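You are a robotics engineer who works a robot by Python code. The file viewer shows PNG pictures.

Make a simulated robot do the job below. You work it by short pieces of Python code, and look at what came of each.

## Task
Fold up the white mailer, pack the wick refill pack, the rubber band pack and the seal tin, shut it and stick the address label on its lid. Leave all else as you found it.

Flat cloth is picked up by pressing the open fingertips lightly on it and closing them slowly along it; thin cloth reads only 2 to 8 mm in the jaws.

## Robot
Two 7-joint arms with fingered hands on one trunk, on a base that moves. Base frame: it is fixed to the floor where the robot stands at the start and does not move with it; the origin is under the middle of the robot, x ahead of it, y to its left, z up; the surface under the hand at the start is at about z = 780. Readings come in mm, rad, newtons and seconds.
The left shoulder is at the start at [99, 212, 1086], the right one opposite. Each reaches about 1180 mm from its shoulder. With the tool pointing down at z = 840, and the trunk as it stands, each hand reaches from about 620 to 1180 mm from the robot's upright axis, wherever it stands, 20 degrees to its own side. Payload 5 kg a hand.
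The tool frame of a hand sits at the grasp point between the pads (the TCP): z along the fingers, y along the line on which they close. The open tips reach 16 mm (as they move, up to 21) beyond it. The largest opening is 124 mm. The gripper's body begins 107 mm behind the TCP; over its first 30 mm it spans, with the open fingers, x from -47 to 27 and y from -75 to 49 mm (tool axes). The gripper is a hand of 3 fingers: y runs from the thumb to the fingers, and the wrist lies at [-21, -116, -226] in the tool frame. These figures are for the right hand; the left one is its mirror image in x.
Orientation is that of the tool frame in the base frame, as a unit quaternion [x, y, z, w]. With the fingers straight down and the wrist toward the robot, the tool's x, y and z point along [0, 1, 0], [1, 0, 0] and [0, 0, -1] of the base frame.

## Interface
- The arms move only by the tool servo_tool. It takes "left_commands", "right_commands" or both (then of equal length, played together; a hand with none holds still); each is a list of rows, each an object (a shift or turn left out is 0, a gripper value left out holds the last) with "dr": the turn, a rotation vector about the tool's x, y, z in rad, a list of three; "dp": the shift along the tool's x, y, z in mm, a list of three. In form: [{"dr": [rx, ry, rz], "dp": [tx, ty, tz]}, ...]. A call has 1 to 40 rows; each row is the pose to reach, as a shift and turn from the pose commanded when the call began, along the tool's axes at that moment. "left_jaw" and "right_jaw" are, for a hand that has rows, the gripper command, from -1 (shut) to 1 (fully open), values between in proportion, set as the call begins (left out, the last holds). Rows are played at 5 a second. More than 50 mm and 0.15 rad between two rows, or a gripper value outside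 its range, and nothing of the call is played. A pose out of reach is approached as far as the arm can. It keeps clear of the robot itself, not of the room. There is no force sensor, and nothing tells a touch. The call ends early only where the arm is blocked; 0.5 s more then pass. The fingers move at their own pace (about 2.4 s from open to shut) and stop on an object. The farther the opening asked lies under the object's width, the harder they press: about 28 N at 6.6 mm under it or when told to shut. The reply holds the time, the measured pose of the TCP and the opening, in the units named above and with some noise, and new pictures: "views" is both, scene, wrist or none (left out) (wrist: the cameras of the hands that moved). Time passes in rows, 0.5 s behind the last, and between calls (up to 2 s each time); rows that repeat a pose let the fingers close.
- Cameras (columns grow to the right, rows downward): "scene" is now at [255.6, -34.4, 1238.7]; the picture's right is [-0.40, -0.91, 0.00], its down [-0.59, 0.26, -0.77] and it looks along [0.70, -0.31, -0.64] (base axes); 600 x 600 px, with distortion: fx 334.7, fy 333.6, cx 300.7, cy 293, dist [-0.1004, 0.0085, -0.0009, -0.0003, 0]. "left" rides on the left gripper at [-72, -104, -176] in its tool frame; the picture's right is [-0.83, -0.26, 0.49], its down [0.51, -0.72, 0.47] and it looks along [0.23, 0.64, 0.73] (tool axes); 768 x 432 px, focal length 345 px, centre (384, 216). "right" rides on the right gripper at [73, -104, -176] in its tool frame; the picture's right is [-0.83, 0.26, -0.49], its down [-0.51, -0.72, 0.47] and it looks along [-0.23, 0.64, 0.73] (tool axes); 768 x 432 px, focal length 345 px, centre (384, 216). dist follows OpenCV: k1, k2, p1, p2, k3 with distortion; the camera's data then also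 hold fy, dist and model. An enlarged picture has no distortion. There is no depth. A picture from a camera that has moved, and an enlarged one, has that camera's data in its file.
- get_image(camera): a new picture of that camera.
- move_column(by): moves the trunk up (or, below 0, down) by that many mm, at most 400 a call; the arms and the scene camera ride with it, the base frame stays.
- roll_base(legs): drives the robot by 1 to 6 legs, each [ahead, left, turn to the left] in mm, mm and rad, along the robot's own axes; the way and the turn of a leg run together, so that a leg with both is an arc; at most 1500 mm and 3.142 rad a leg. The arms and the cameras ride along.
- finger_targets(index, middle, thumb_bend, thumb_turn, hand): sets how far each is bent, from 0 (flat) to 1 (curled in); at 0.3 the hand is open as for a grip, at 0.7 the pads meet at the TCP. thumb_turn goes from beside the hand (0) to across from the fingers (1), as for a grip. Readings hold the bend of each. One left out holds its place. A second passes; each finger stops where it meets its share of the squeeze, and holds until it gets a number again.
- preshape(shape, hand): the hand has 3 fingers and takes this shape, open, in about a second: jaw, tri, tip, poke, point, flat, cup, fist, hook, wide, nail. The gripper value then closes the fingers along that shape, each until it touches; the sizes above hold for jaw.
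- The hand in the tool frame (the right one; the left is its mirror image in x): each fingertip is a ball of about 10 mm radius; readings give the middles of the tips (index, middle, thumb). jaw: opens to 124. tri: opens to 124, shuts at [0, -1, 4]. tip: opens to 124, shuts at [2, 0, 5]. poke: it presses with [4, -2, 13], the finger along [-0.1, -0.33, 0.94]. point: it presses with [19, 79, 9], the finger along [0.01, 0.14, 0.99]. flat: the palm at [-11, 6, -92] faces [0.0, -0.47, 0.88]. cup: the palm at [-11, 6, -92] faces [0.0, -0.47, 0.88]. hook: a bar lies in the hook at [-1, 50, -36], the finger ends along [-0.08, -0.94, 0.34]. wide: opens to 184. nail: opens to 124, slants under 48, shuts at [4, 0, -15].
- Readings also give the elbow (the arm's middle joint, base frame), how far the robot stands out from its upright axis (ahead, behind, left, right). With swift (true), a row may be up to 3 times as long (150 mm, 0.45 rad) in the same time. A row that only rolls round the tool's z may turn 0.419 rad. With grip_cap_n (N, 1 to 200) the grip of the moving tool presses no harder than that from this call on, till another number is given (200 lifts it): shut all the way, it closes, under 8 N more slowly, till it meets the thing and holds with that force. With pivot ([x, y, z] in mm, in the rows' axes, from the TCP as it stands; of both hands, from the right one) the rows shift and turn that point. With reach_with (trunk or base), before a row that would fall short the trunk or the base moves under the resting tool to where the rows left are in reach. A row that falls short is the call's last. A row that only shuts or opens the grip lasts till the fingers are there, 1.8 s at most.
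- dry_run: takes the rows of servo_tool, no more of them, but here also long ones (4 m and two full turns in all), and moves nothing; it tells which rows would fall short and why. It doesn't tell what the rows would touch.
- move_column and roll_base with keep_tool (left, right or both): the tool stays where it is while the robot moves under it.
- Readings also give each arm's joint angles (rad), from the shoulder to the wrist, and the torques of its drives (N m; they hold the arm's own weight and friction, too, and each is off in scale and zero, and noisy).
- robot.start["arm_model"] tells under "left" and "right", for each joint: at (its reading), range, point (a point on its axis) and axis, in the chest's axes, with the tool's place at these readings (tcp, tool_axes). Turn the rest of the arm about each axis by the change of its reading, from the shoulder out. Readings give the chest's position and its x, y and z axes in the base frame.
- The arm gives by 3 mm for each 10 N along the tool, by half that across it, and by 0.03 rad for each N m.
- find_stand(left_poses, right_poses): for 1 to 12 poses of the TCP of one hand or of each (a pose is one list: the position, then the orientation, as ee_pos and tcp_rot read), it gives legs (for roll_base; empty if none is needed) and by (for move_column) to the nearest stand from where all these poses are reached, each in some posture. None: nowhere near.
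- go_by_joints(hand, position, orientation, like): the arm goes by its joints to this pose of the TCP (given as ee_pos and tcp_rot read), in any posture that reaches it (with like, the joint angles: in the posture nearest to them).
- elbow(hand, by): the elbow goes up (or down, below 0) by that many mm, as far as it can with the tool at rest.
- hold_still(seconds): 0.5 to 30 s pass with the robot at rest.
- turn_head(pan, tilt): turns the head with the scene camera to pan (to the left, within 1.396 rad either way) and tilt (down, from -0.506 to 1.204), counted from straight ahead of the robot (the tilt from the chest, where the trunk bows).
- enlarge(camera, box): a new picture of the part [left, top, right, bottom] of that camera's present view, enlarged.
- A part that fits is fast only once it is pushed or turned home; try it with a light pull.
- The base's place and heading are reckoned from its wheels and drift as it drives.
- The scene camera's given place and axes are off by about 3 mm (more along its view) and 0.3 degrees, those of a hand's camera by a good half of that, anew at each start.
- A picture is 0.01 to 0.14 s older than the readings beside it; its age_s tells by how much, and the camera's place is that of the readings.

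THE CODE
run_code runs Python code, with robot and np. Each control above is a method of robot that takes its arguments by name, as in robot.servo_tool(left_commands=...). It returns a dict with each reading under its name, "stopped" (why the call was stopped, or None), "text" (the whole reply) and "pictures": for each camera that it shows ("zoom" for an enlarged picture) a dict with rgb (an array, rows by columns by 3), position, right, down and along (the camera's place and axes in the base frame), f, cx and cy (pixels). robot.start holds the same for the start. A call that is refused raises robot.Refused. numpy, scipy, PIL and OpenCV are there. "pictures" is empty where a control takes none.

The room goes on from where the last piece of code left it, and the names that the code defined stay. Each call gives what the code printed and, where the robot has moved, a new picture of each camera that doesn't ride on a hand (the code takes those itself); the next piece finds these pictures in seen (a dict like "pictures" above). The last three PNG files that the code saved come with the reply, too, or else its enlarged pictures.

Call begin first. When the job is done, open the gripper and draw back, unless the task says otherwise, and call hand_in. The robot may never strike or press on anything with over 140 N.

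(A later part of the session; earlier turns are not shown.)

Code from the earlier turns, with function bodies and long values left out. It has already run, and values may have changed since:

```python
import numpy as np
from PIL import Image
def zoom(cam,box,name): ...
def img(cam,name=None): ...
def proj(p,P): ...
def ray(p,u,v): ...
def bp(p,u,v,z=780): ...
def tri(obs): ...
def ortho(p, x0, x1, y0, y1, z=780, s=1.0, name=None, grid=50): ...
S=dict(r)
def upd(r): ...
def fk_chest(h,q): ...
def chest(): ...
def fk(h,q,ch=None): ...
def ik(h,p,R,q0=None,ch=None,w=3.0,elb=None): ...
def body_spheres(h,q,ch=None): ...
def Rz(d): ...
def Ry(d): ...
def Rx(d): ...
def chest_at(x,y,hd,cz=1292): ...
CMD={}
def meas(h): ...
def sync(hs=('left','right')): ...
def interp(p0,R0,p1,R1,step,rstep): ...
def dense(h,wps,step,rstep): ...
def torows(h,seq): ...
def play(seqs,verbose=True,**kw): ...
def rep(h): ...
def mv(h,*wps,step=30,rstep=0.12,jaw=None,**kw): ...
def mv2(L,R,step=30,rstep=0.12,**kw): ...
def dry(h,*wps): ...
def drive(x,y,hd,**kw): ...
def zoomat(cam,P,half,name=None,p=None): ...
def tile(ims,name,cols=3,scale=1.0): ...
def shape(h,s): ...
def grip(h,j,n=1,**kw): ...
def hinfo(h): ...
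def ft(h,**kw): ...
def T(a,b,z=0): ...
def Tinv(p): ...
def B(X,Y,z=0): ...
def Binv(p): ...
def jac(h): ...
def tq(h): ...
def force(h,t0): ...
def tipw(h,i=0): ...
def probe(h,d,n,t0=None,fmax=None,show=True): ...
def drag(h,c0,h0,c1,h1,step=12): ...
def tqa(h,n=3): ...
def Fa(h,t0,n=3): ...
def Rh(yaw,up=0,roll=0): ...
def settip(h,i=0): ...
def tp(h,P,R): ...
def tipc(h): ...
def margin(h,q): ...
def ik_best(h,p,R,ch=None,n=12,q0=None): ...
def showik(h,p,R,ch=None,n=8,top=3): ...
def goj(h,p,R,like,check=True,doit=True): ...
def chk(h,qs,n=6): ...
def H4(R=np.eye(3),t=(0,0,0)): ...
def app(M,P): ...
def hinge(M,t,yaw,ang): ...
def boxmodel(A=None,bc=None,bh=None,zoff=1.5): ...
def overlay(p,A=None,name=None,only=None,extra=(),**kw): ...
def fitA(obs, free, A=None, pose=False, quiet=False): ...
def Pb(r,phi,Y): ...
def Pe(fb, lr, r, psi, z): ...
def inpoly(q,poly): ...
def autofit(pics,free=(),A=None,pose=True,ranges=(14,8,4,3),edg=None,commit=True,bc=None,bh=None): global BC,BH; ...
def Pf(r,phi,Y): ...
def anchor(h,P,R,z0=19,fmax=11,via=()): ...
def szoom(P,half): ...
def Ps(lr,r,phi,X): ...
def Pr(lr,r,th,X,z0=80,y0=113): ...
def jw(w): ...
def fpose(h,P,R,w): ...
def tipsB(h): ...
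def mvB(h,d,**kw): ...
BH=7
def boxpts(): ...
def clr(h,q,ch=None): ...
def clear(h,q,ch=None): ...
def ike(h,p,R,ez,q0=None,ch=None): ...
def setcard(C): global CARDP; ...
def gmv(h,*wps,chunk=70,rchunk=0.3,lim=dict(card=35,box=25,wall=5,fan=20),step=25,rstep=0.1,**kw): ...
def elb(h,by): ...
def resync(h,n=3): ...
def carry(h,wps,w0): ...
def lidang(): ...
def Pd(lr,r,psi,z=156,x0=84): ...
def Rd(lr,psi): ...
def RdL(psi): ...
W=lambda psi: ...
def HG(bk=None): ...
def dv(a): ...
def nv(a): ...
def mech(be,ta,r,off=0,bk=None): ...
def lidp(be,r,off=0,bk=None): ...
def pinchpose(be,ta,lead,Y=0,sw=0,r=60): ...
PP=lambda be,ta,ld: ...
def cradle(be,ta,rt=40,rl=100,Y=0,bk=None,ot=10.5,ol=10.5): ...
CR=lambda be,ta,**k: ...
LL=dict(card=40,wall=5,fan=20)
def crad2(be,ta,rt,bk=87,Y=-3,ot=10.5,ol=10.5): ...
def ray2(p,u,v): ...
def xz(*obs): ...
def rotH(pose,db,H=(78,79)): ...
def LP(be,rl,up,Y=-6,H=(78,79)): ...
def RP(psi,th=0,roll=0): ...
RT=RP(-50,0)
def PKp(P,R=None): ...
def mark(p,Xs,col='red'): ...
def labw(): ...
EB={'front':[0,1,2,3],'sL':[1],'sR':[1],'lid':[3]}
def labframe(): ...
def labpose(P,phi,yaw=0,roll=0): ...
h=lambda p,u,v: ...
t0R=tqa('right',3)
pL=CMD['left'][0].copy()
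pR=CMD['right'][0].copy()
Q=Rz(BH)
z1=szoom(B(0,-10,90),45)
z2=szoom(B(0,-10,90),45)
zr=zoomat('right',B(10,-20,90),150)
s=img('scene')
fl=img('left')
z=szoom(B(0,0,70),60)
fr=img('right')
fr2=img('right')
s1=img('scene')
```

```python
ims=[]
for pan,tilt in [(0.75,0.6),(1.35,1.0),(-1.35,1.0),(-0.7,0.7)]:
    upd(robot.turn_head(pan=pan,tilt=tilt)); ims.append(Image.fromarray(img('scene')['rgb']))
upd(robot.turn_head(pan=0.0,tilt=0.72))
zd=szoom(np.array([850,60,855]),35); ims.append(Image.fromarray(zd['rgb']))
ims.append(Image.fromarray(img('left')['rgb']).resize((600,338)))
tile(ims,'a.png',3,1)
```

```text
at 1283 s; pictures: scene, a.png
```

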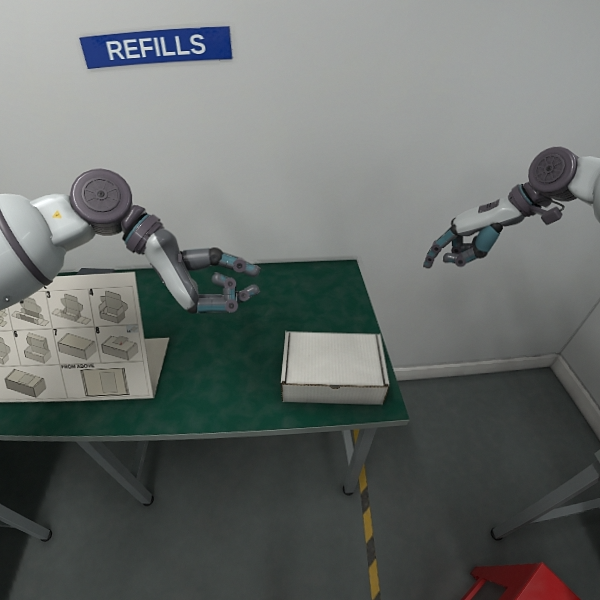

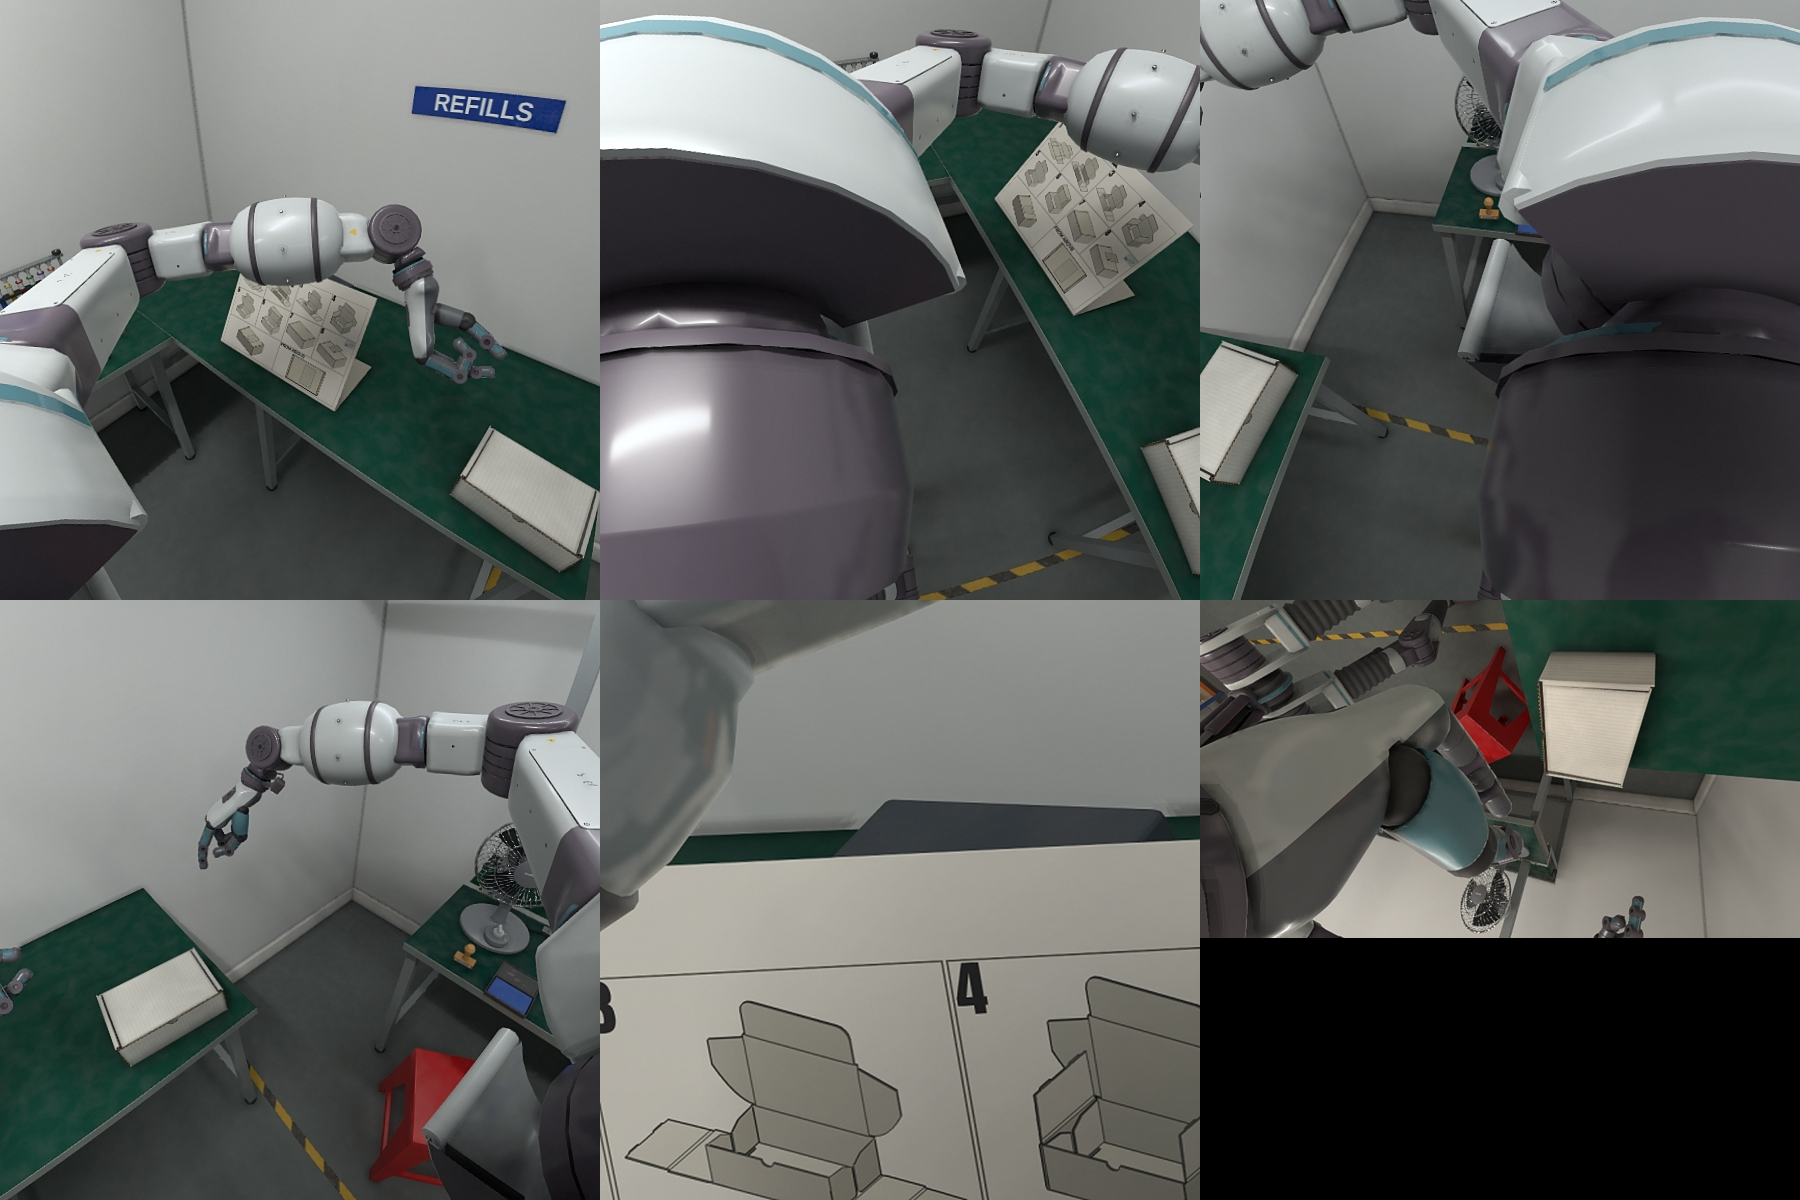

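```python
p,R=CMD['left']
gmv('left',(np.array([520,-520,1180.]),Rz(-45)@R),lim=LL)
f1=img('left')
gmv('left',(np.array([470,-470,1200.]),Rz(-75)@R),lim=LL)
f2=img('left')
tile([Image.fromarray(k['rgb']) for k in (f1,f2)],'a.png',2,1)
```

```text
left pos [ 520.  -521.5 1180. ] err [ 0.  -1.5  0. ] rerr [-0. -3. -1.] w 12.3 clr card 211 palm, box 301 fing, fan 883 thumb, wall 337 cam, table 345 fing q [1.68, 0.82, -1.19, 1.67, -0.83, 1.84, -0.73]
elbow [306.5, -97.3, 1239.8]
left pos [ 472.  -469.2 1201.1] err [2.  0.8 1.1] rerr [-4.  4. -2.] w 12.3 clr card 212 fing, box 334 fing, fan 902 thumb, wall 343 fore, table 363 fing q [2.12, 0.78, -1.76, 1.64, -0.71, 2.01, -1.3]
elbow [323.7, -114.3, 1376.9]
at 1288 s; pictures: scene, a.png
```

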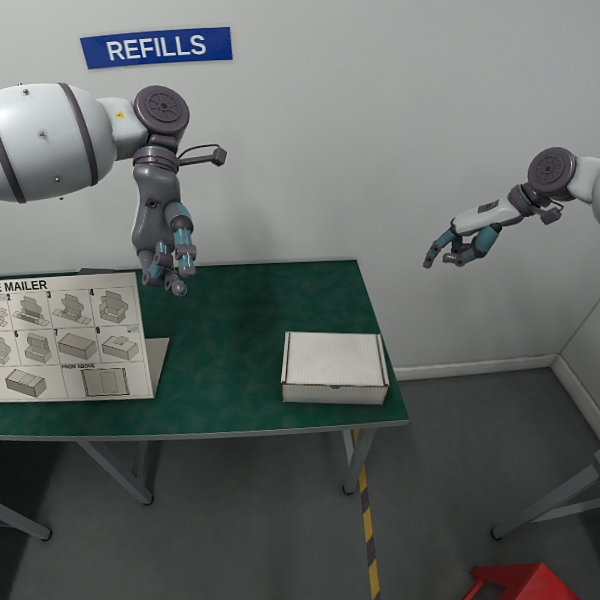

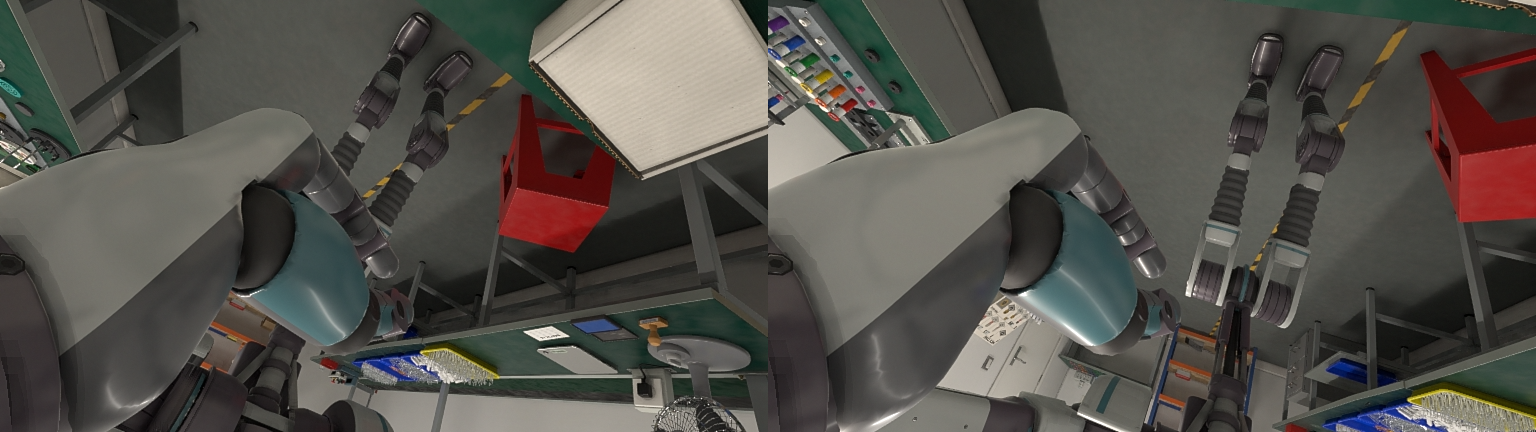

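```python
gmv('left',(np.array([540,-520,1200.]),Rz(-35)@R),(np.array([670,-480,1180.]),RT),lim=LL)
goj('left',np.array([580,-400,1200.]),Rh(-15,10),[2.22,1.2,-1.7,2.2,1.15,-1.05,0.85],check=True,doit=False)
gmv('right',(B(0,-60,260),Rh(BH+10,0)),lim=LL)
shape('right','wide'); print(S['right_gripper_width'],S['right_fingertips'])
for j in (0.8,0.65,0.5):
    grip('right',j,2,grip_cap_n=200); print(j,S['right_gripper_width'],S['right_fingertips'])
```

```text
left pos [ 670.  -480.7 1179.6] err [ 0.  -0.7 -0.4] rerr [ 3.  1. -5.] w 12.3 clr card 162 fing, box 284 fing, fan 932 fing, wall 402 cam, table 319 fing q [2.3, 1.1, -2.06, 2.05, -1.42, 0.44, -0.09]
elbow [194.5, -22.4, 1381.9]
target [2.22, 1.21, -1.69, 2.22, 1.18, -1.02, 0.83] 0.0
0.0 [ 669.1 -479.3 1179.5] card 162 fing, box 284 fing, fan 932 fing, wall 402 cam, table 319 fing
0.17 [ 674.1 -500.6 1255.8] card 208 cam, box 324 fing, fan 878 fing, wall 410 thumb, table 389 fing
0.33 [ 691.1 -482.5 1310.9] card 213 cam, box 394 fing, fan 874 fing, wall 399 thumb, table 442 cam
0.5 [ 705.3 -443.7 1325.1] card 244 cam, box 429 cam, fan 908 fing, wall 394 thumb, table 444 cam
0.67 [ 698.9 -407.8 1298.1] card 263 thumb, box 435 cam, fan 950 fing, wall 384 fing, table 466 cam
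0.83 [ 658.7 -391.9 1247.3] card 245 thumb, box 443 thumb, fan 944 cam, wall 381 fing, table 468 thumb
1.0 [ 580. -400. 1200.] card 251 fing, box 419 thumb, fan 936 cam, wall 415 fing, table 447 thumb
right pos [ 623.2 -761.1 1039.4] err [ 2.  -0.2 -0.6] rerr [-1. -4. -3.] w 119.1 clr card 469 fing, box 219 thumb, fan 261 upper, wall 413 fing, table 298 thumb q [2.23, 0.87, -2.07, 2.13, 0.94, -1.02, 1.37]
elbow [353.7, -1195.8, 1399.3]
153.0 [[8.0, 101.0, -19.5], [-15.3, 97.8, -16.0], [4.0, -98.4, -14.1]]
0.8 165.7 [[7.8, 89.8, -8.9], [-15.0, 92.0, -8.6], [0.5, -90.2, -9.0]]
0.65 150.8 [[8.2, 85.0, -3.9], [-15.4, 84.2, -3.4], [0.4, -86.4, -5.7]]
0.5 137.7 [[7.8, 77.6, -0.4], [-14.4, 79.6, 1.1], [0.6, -79.9, -0.4]]
at 1306 s; pictures: scene
```

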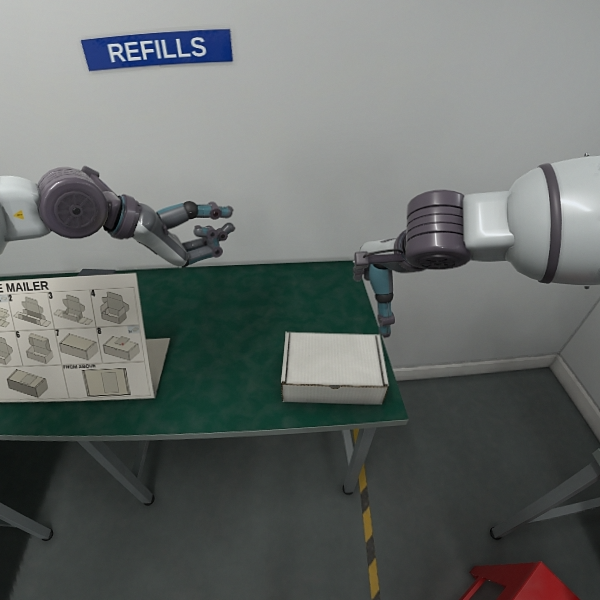

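```python
goj('left',np.array([580,-400,1200.]),Rh(-15,10),[2.22,1.2,-1.7,2.2,1.15,-1.05,0.85],check=False,doit=True)
shape('left','point'); print(settip('left'))
z=szoom(B(0,0,60),65); a,x=autofit([z],[],edg=EB,ranges=(8,4,3))
RA=Rh(BH-70,0)
gmv('left',tp('left',B(-40,170,260),Rh(BH-50)),tp('left',B(-35,125,130),RA),lim=LL)
mv('left',tp('left',B(-35,111,99),RA),step=15)
grip('right',0.9,1)
RW=Rh(BH,-2.5)
gmv('right',(B(-1,0,130),RW),lim=LL)
mv('right',(B(-1,0,71),RW),step=12)
print(tipsB('right'),tipsB('left')[0])
z=szoom(B(-70,40,80),40); zr=zoomat('right',B(-80,0,78),110); zl=zoomat('left',B(-80,0,78),70)
tile([mark(z,[tipw('right',2),tipw('left',0)]),mark(zr,[B(-75,0,76)]),mark(zl,[B(-75,0,76)])],'a.png',2,1)
```

```text
target [2.21, 1.2, -1.7, 2.22, 1.18, -1.02, 0.84] 0.0
None
left pos [ 580.4 -400.  1200.1] err [0.4 0.  0.1] rerr [-1. -1. -6.] w 12.3 clr card 253 fing, box 419 thumb, fan 936 cam, wall 415 fing, table 448 thumb q [2.16, 1.21, -1.62, 2.22, 1.18, -1.04, 0.82]
[-19.   78.7  -0.9]
fit {} [ 619.6 -700.8    1.5] n 131 med 0.60
left pos [ 568.4 -498.3  909. ] err [-1.8 -1.7 -0.1] rerr [2. 2. 3.] w 118.7 clr card 143 wrist, box 97 fing, fan 807 fing, wall 449 wrist, table 166 thumb q [1.8, 0.94, -1.79, 1.92, 1.63, -0.68, -0.39]
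elbow [267.4, -64.1, 1260.4]
left pos [ 569.4 -511.8  877.5] err [-1.1 -1.2 -0.6] rerr [2. 2. 3.] w 118.7 clr card 139 fore, box 62 fing, fan 799 fing, wall 449 wrist, table 134 thumb q [1.75, 0.9, -1.8, 1.88, 1.58, -0.65, -0.37]
right pos [ 620.6 -700.6  912.4] err [2.  0.3 2.4] rerr [ 5. -3. -1.] w 175.1 clr card 372 cam, box 91 fing, fan 276 upper, wall 404 fing, table 169 fing q [2.02, 0.67, -2.08, 2.03, 0.77, -1.12, 1.71]
elbow [426.8, -1116.6, 1333.9]
right pos [ 620.7 -699.8  851.3] err [2.1 1.1 0.3] rerr [ 8. -3. -1.] w 175.1 clr card 358 cam, box 30 fing, fan 268 upper, wall 405 fing, table 109 fing q [1.93, 0.64, -2.11, 1.97, 0.67, -1.08, 1.76]
[[ 98.1   8.8  82.3]
 [ 99.2 -13.7  81.7]
 [-96.    1.   91. ]] [-34.8 110.9  97.8]
at 1325 s; pictures: scene, a.png
```

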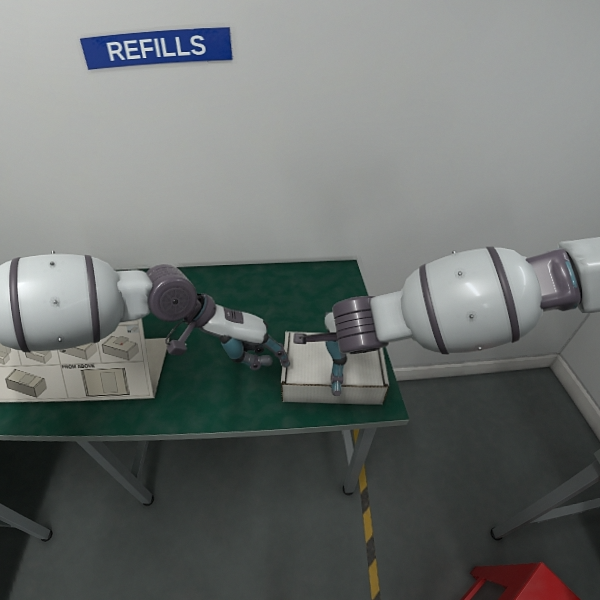

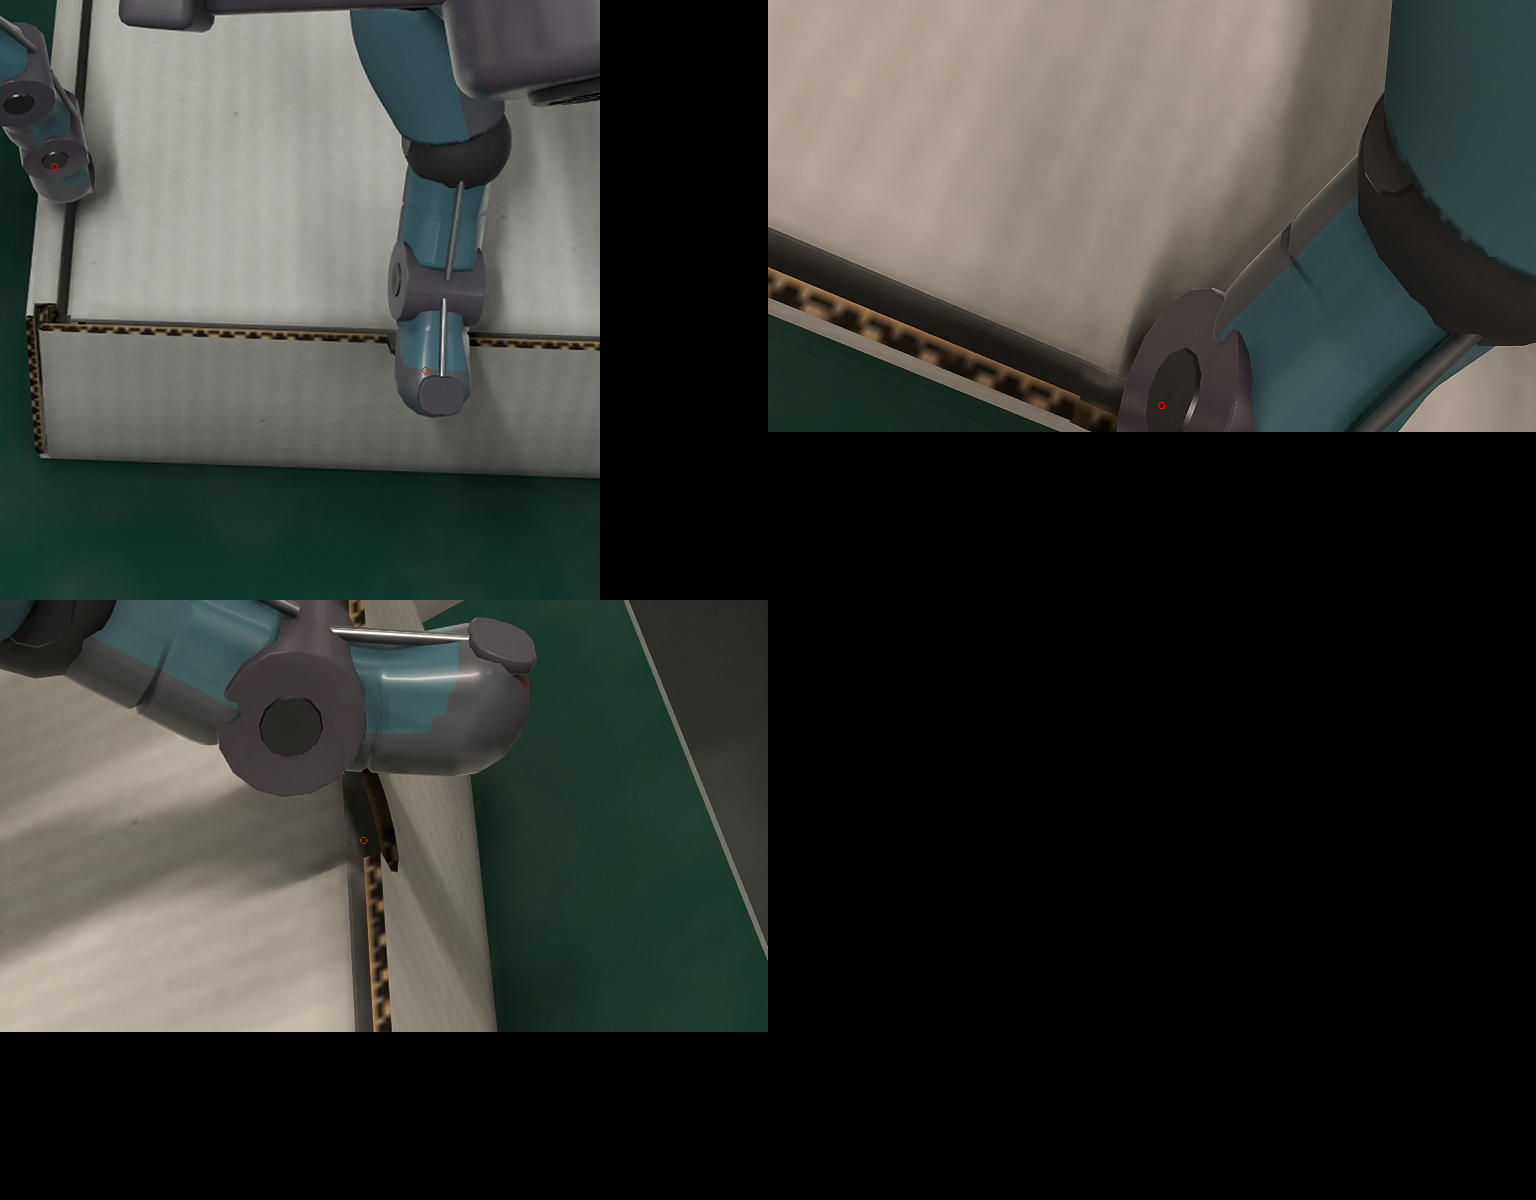

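```python
mvB('right',[0,0,80],step=20,verbose=False)
shape('right','jaw'); grip('right',jw(60),2); print(S['right_fingertips'])
TT=np.array(S['right_fingertips'][2])
def thp(P,up,yaw=0): R=Rh(BH+yaw,up); return (np.array(P,float)-R@TT,R)
gmv('right',thp(B(-98,0,130),25),lim=LL)
mvB('left',[0,0,25],verbose=False)
gmv('left',tp('left',B(50,110,150),Rh(BH-76)),tp('left',B(100,40,135),Rh(BH-92)),tp('left',B(95,8,105),Rh(BH-100)),lim=LL)
mv('left',tp('left',B(86,8,89),Rh(BH-100)),step=8)
mv('right',thp(B(-94,0,76),25),step=12)
print(tipsB('right'),tipsB('left')[0])
z=szoom(B(0,0,80),55); zr=zoomat('right',B(-80,0,78),110); zl=zoomat('left',B(40,0,78),200)
tile([mark(z,[tipw('right',2),tipw('left',0)]),mark(zr,[B(-75,0,76)]),mark(zl,[B(74,8,79),tipw('left',0)])],'a.png',2,1)
```

```text
[[8.1, 40.2, 5.5], [-14.9, 40.0, 5.4], [0.1, -41.4, 3.3]]
right pos [ 559.3 -702.8  929.8] err [ 1.6 -0.2 -0.7] rerr [7. 2. 3.] w 60.9 clr card 411 cam, box 98 thumb, fan 250 upper, wall 504 fing, table 159 thumb q [1.92, 0.67, -2.19, 2.32, 0.08, -1.54, 2.06]
elbow [423.5, -1118.5, 1289.2]
left pos [ 744.3 -616.2  882.4] err [-0.5 -0.9 -1.7] rerr [ 2.  2. -4.] w 118.7 clr card 110 fore, box 74 fing, fan 745 fing, wall 241 fore, table 140 thumb q [1.69, 0.39, -1.6, 1.09, 2.06, -1.11, -1.28]
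elbow [417.9, -273.1, 1200.9]
left pos [ 735.8 -615.2  868.8] err [0.  0.4 0.7] rerr [ 2. -0. -4.] w 118.7 clr card 105 fore, box 57 fing, fan 743 fing, wall 250 fore, table 127 thumb q [1.67, 0.4, -1.6, 1.12, 2.04, -1.09, -1.28]
right pos [ 563.5 -702.4  876.7] err [1.8 0.  0.2] rerr [ 3. -3. -2.] w 60.9 clr card 392 cam, box 53 thumb, fan 227 upper, wall 500 fing, table 106 thumb q [1.8, 0.66, -2.17, 2.24, -0.02, -1.52, 2.06]
[[-17.4   7.9 108.8]
 [-17.6 -15.1 108.8]
 [-92.2   0.1  76.1]] [85.9  8.9 88.5]
at 1341 s; pictures: scene, a.png
```

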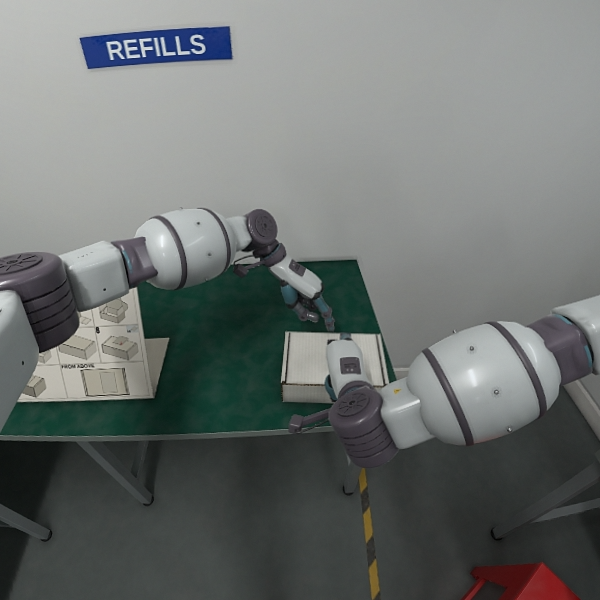

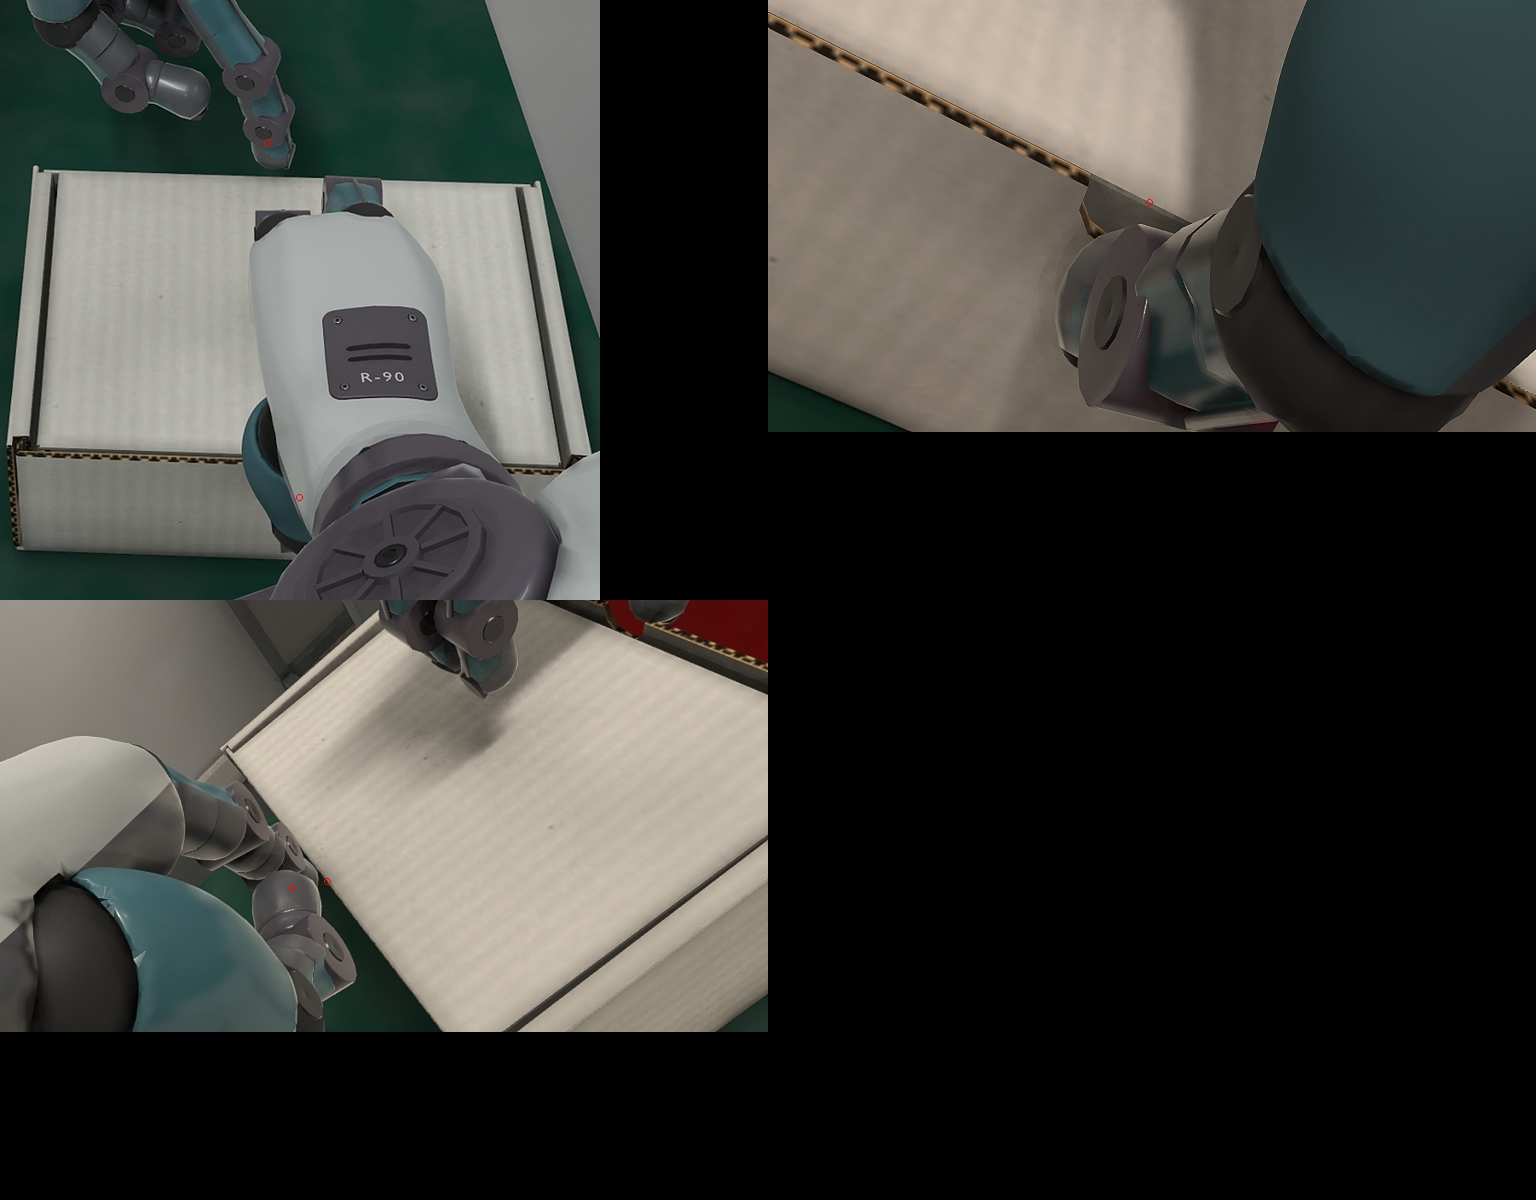

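```python
t0L=tqa('left',2); t0R=tqa('right',3)
mv('left',tp('left',B(82,8,84.5),Rh(BH-100)),step=3)
mvB('right',[3,0,0],verbose=False)
for k in range(12):
    mvB('right',[1.7,0,0],verbose=False); F=Rz(-BH)@force('right',t0R); FL=Rz(-BH)@force('left',t0L)
    print(tipsB('right')[2].round(1),F.round(1),tipsB('left')[0].round(1),FL.round(1))
    if -F[0]>6.5: break
z=szoom(B(0,0,80),55); zr=zoomat('right',B(-80,0,78),110); zl=zoomat('left',B(-40,0,78),200)
tile([mark(z,[tipw('right',2),tipw('left',0)]),mark(zr,[B(-75,0,76)]),mark(zl,[B(74,8,79),tipw('left',0)])],'a.png',2,1)
```

```text
left pos [ 731.5 -616.   863.6] err [-0.3 -0.3  0. ] rerr [0. 0. 0.] w 118.7 clr card 102 fore, box 53 fing, fan 742 fing, wall 254 fore, table 123 thumb q [1.66, 0.41, -1.6, 1.13, 2.04, -1.08, -1.27]
[-87.2  -0.8  77. ] [-2.  -0.6  0.7] [82.1  9.  83.7] [ 1.5 -0.4  0.4]
[-86.3  -1.   78.1] [-2.2 -0.4  1.7] [81.6  8.4 83.2] [0.7 0.1 0. ]
[-84.3  -0.4  76.9] [-3.8 -0.4  1.5] [81.4  8.4 83.1] [ 0.7  0.1 -0.4]
[-84.    0.3  75.9] [-7.2 -0.9  5.4] [81.9  9.7 83.6] [ 1.1 -0.1  0.4]
at 1347 s; pictures: scene, a.png
```

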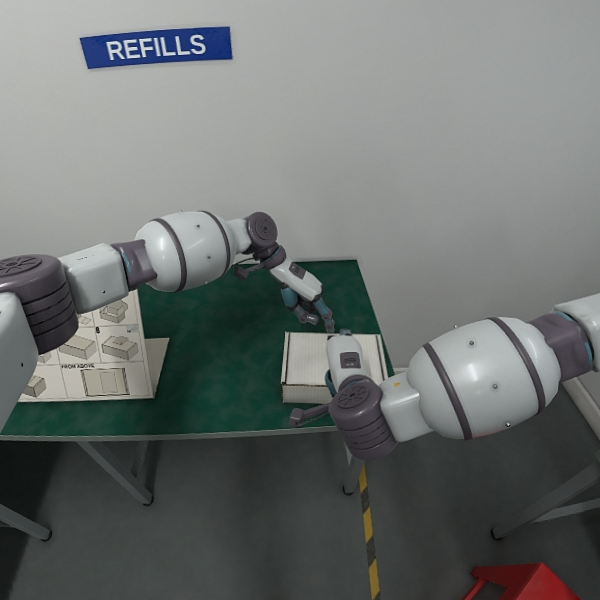

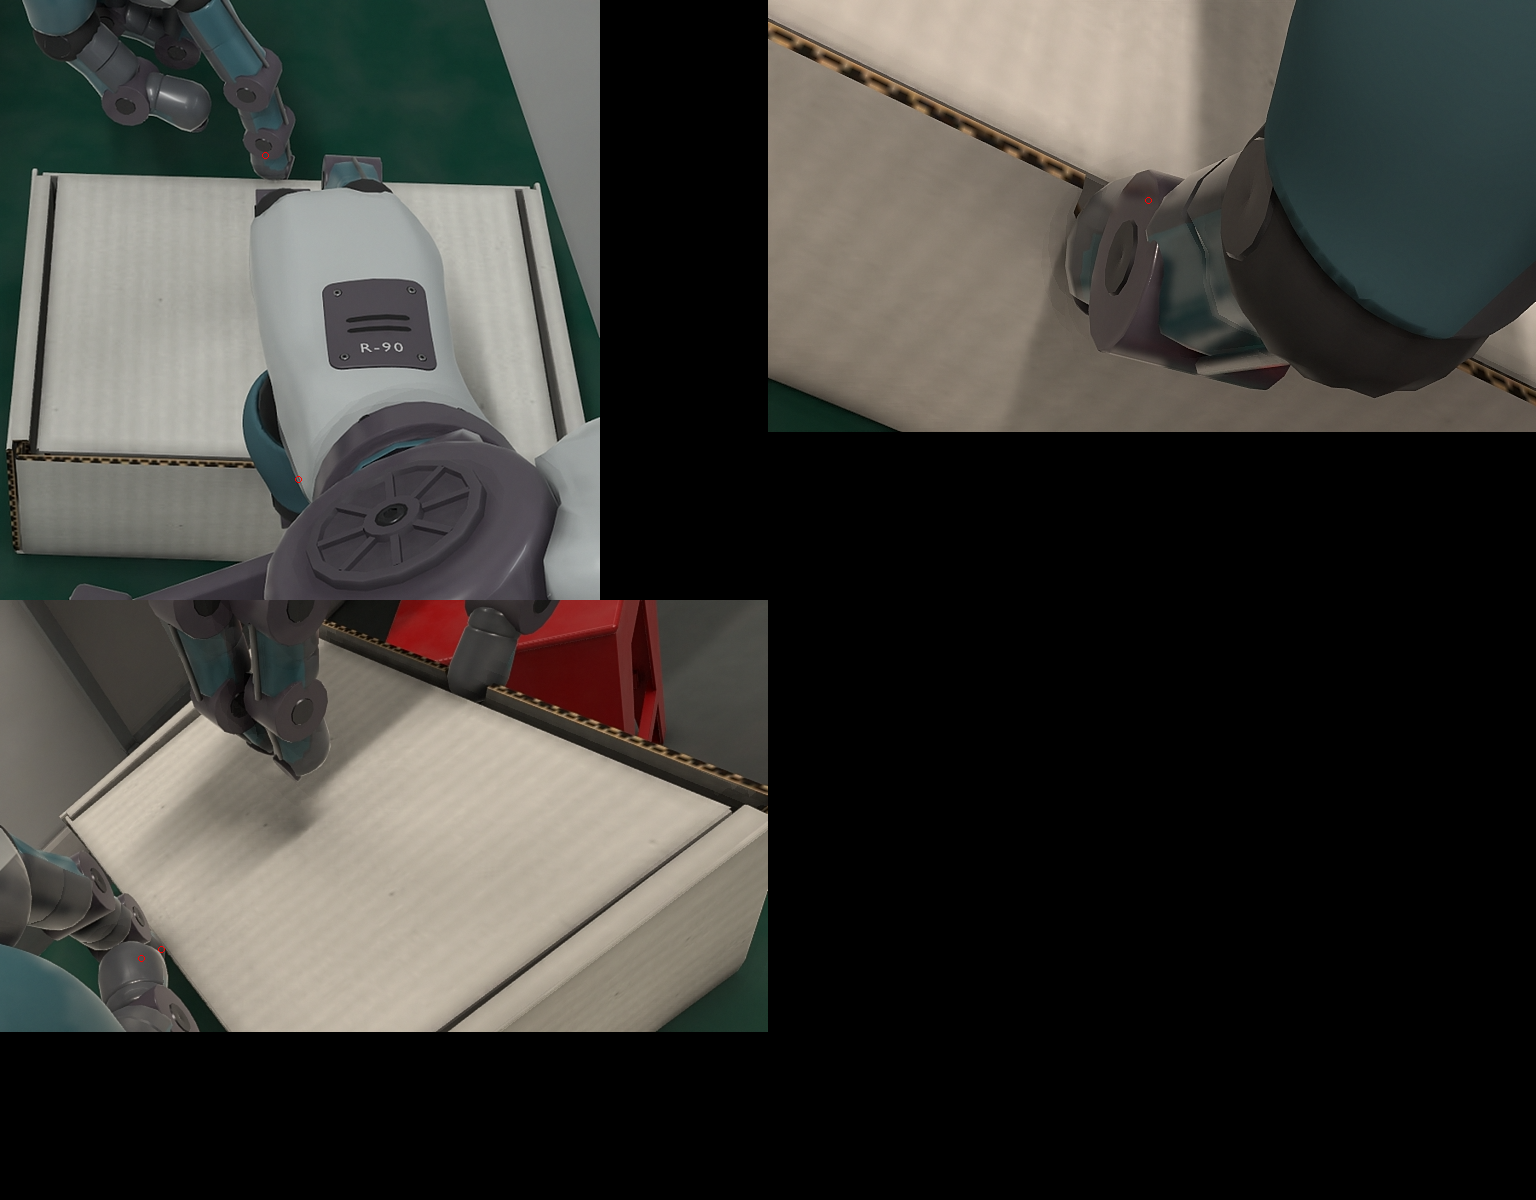

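```python
mvB('right',[0,0,2.5],verbose=False)
def st():
    F=Rz(-BH)@force('right',t0R); FL=Rz(-BH)@force('left',t0L)
    print(tipsB('right')[2].round(1),F.round(1),tipsB('left')[0].round(1),FL.round(1)); return F,FL
for k in range(10):
    mvB('right',[1.7,0,0],verbose=False); F,FL=st()
    if FL[0]>5 or -F[0]>12: break
zl0=zoomat('left',B(-75,0,78),90)
for k in range(4):
    mvB('right',[0.3,0,2],verbose=False); st()
z=szoom(B(0,0,80),55); zr=zoomat('right',B(-80,0,78),160); zl=zoomat('left',B(-75,0,78),90)
tile([Image.fromarray(k['rgb']) for k in (z,zr,zl0,zl)],'a.png',2,1)
```

```text
[-79.8   0.1  78.1] [-2.3  0.5  1.9] [81.9  8.4 84. ] [ 1.3 -0.4 -0.7]
[-81.4  -1.8  78.8] [-1.4  0.6  0.3] [82.5  8.6 85.9] [ 1.2 -0.8  0.1]
[-79.8  -0.9  78.8] [-4.5 -0.1  3. ] [83.9  9.9 84.2] [2.2 0.7 0.5]
[-78.8  -0.9  79. ] [-6.4 -0.7  2.7] [83.5  8.7 84.1] [ 2.9  0.5 -0.4]
[-77.4  -1.5  79.3] [-5.9  0.1  1. ] [84.8  9.  83.6] [ 4.6  0.4 -1. ]
[-76.7   0.2  78.8] [-9.6 -1.1  3.9] [84.9 10.3 83.8] [ 7.1  0.5 -0.1]
[-75.2   0.3  80.3] [-7.7 -0.5  0.2] [85.5 10.3 83.8] [ 7.6  0.4 -0. ]
[-73.8   0.8  80.5] [-9.1 -0.8 -1. ] [87.   9.2 84.3] [ 8.6 -0.2 -0.4]
[-75.3   0.4  83.3] [-9.9 -0.7 -1.6] [86.7  8.8 84.7] [8.7 0.2 0.3]
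[-75.2  -0.4  85.2] [-9.6 -0.5 -1.1] [86.4  8.9 84.5] [ 9.3 -0.  -0.2]
at 1354 s; pictures: scene, a.png
```

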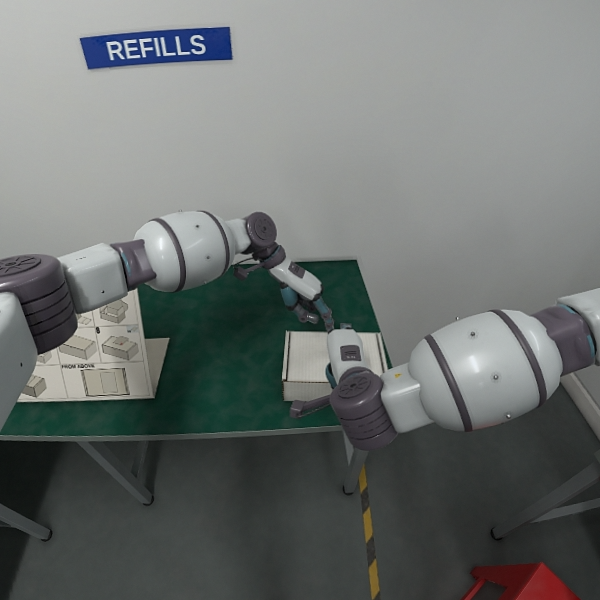

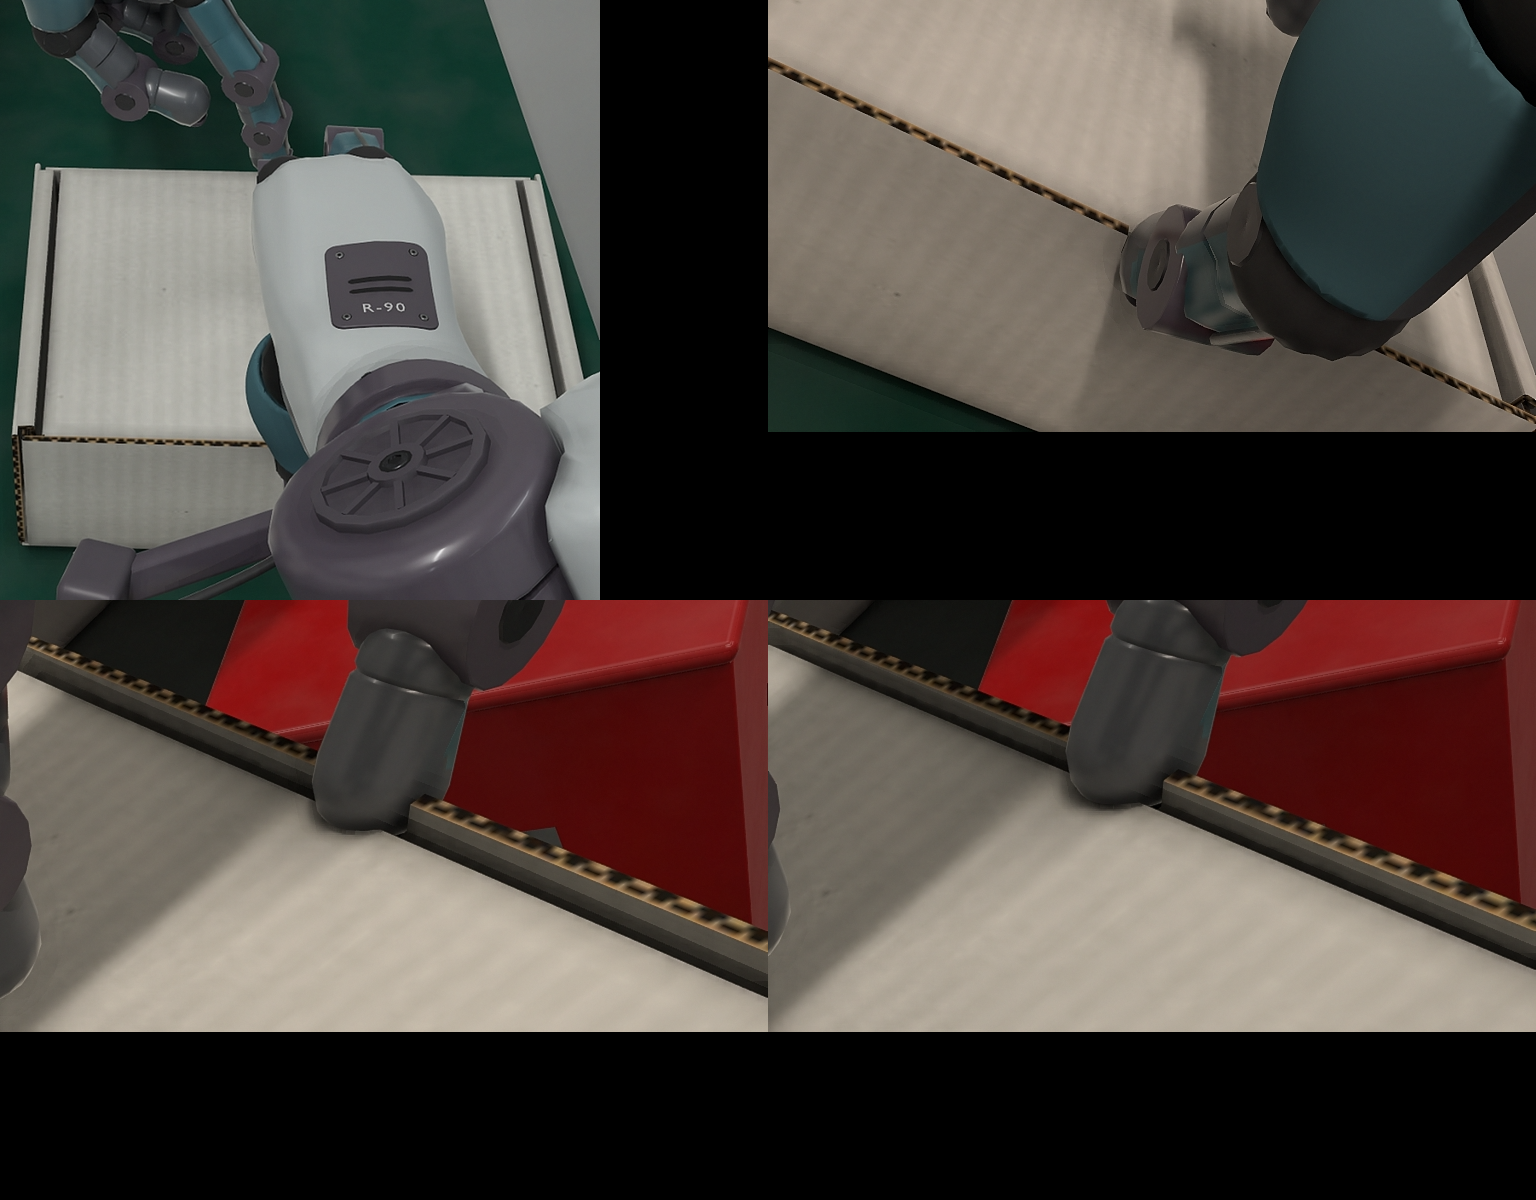

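```python
mvB('right',[-1.2,0,-8],step=2,verbose=False)
mvB('right',[-20,0,0],step=3,verbose=False)
mvB('left',[10,0,10],step=5,verbose=False)
gmv('left',tp('left',B(100,40,135),Rh(BH-92)),tp('left',B(50,110,140),Rh(BH-76)),lim=LL)
z=szoom(B(0,0,60),65); a,x=autofit([z],[],edg={'front':[0,1,3],'sL':[1],'sR':[1]},ranges=(10,6,4,3))
RA=Rh(BH-72,0)
mv('left',tp('left',B(8,114,100),RA),step=15)
z1=szoom(B(8,111,80),25)
tile([overlay(z,only=['front','tL','tR']),overlay(z1,only=['tL'],extra=[tipw('left',0),B(8,114,81)])],'a.png',2,1)
print(tipsB('left')[0],tipsB('right')[2])
```

```text
left pos [ 663.4 -508.   918.1] err [-0.6  0.7 -1. ] rerr [ 4.  1. -4.] w 119.3 clr card 103 fore, box 104 fing, fan 822 fing, wall 348 wrist, table 177 thumb q [1.77, 0.78, -1.69, 1.61, 1.87, -0.82, -0.73]
elbow [325.7, -116.6, 1247.1]
fit {} [ 615.4 -700.6    2.9] n 63 med 0.78
left pos [ 607.1 -506.4  878.1] err [-0.4 -0.3 -1. ] rerr [-0. -0. -2.] w 119.3 clr card 115 fore, box 67 fing, fan 813 fing, wall 412 wrist, table 137 thumb q [1.75, 0.86, -1.78, 1.78, 1.69, -0.67, -0.5]
[  8.3 115.5  98.1] [-88.    1.4  76.9]
at 1363 s; pictures: scene, a.png
```

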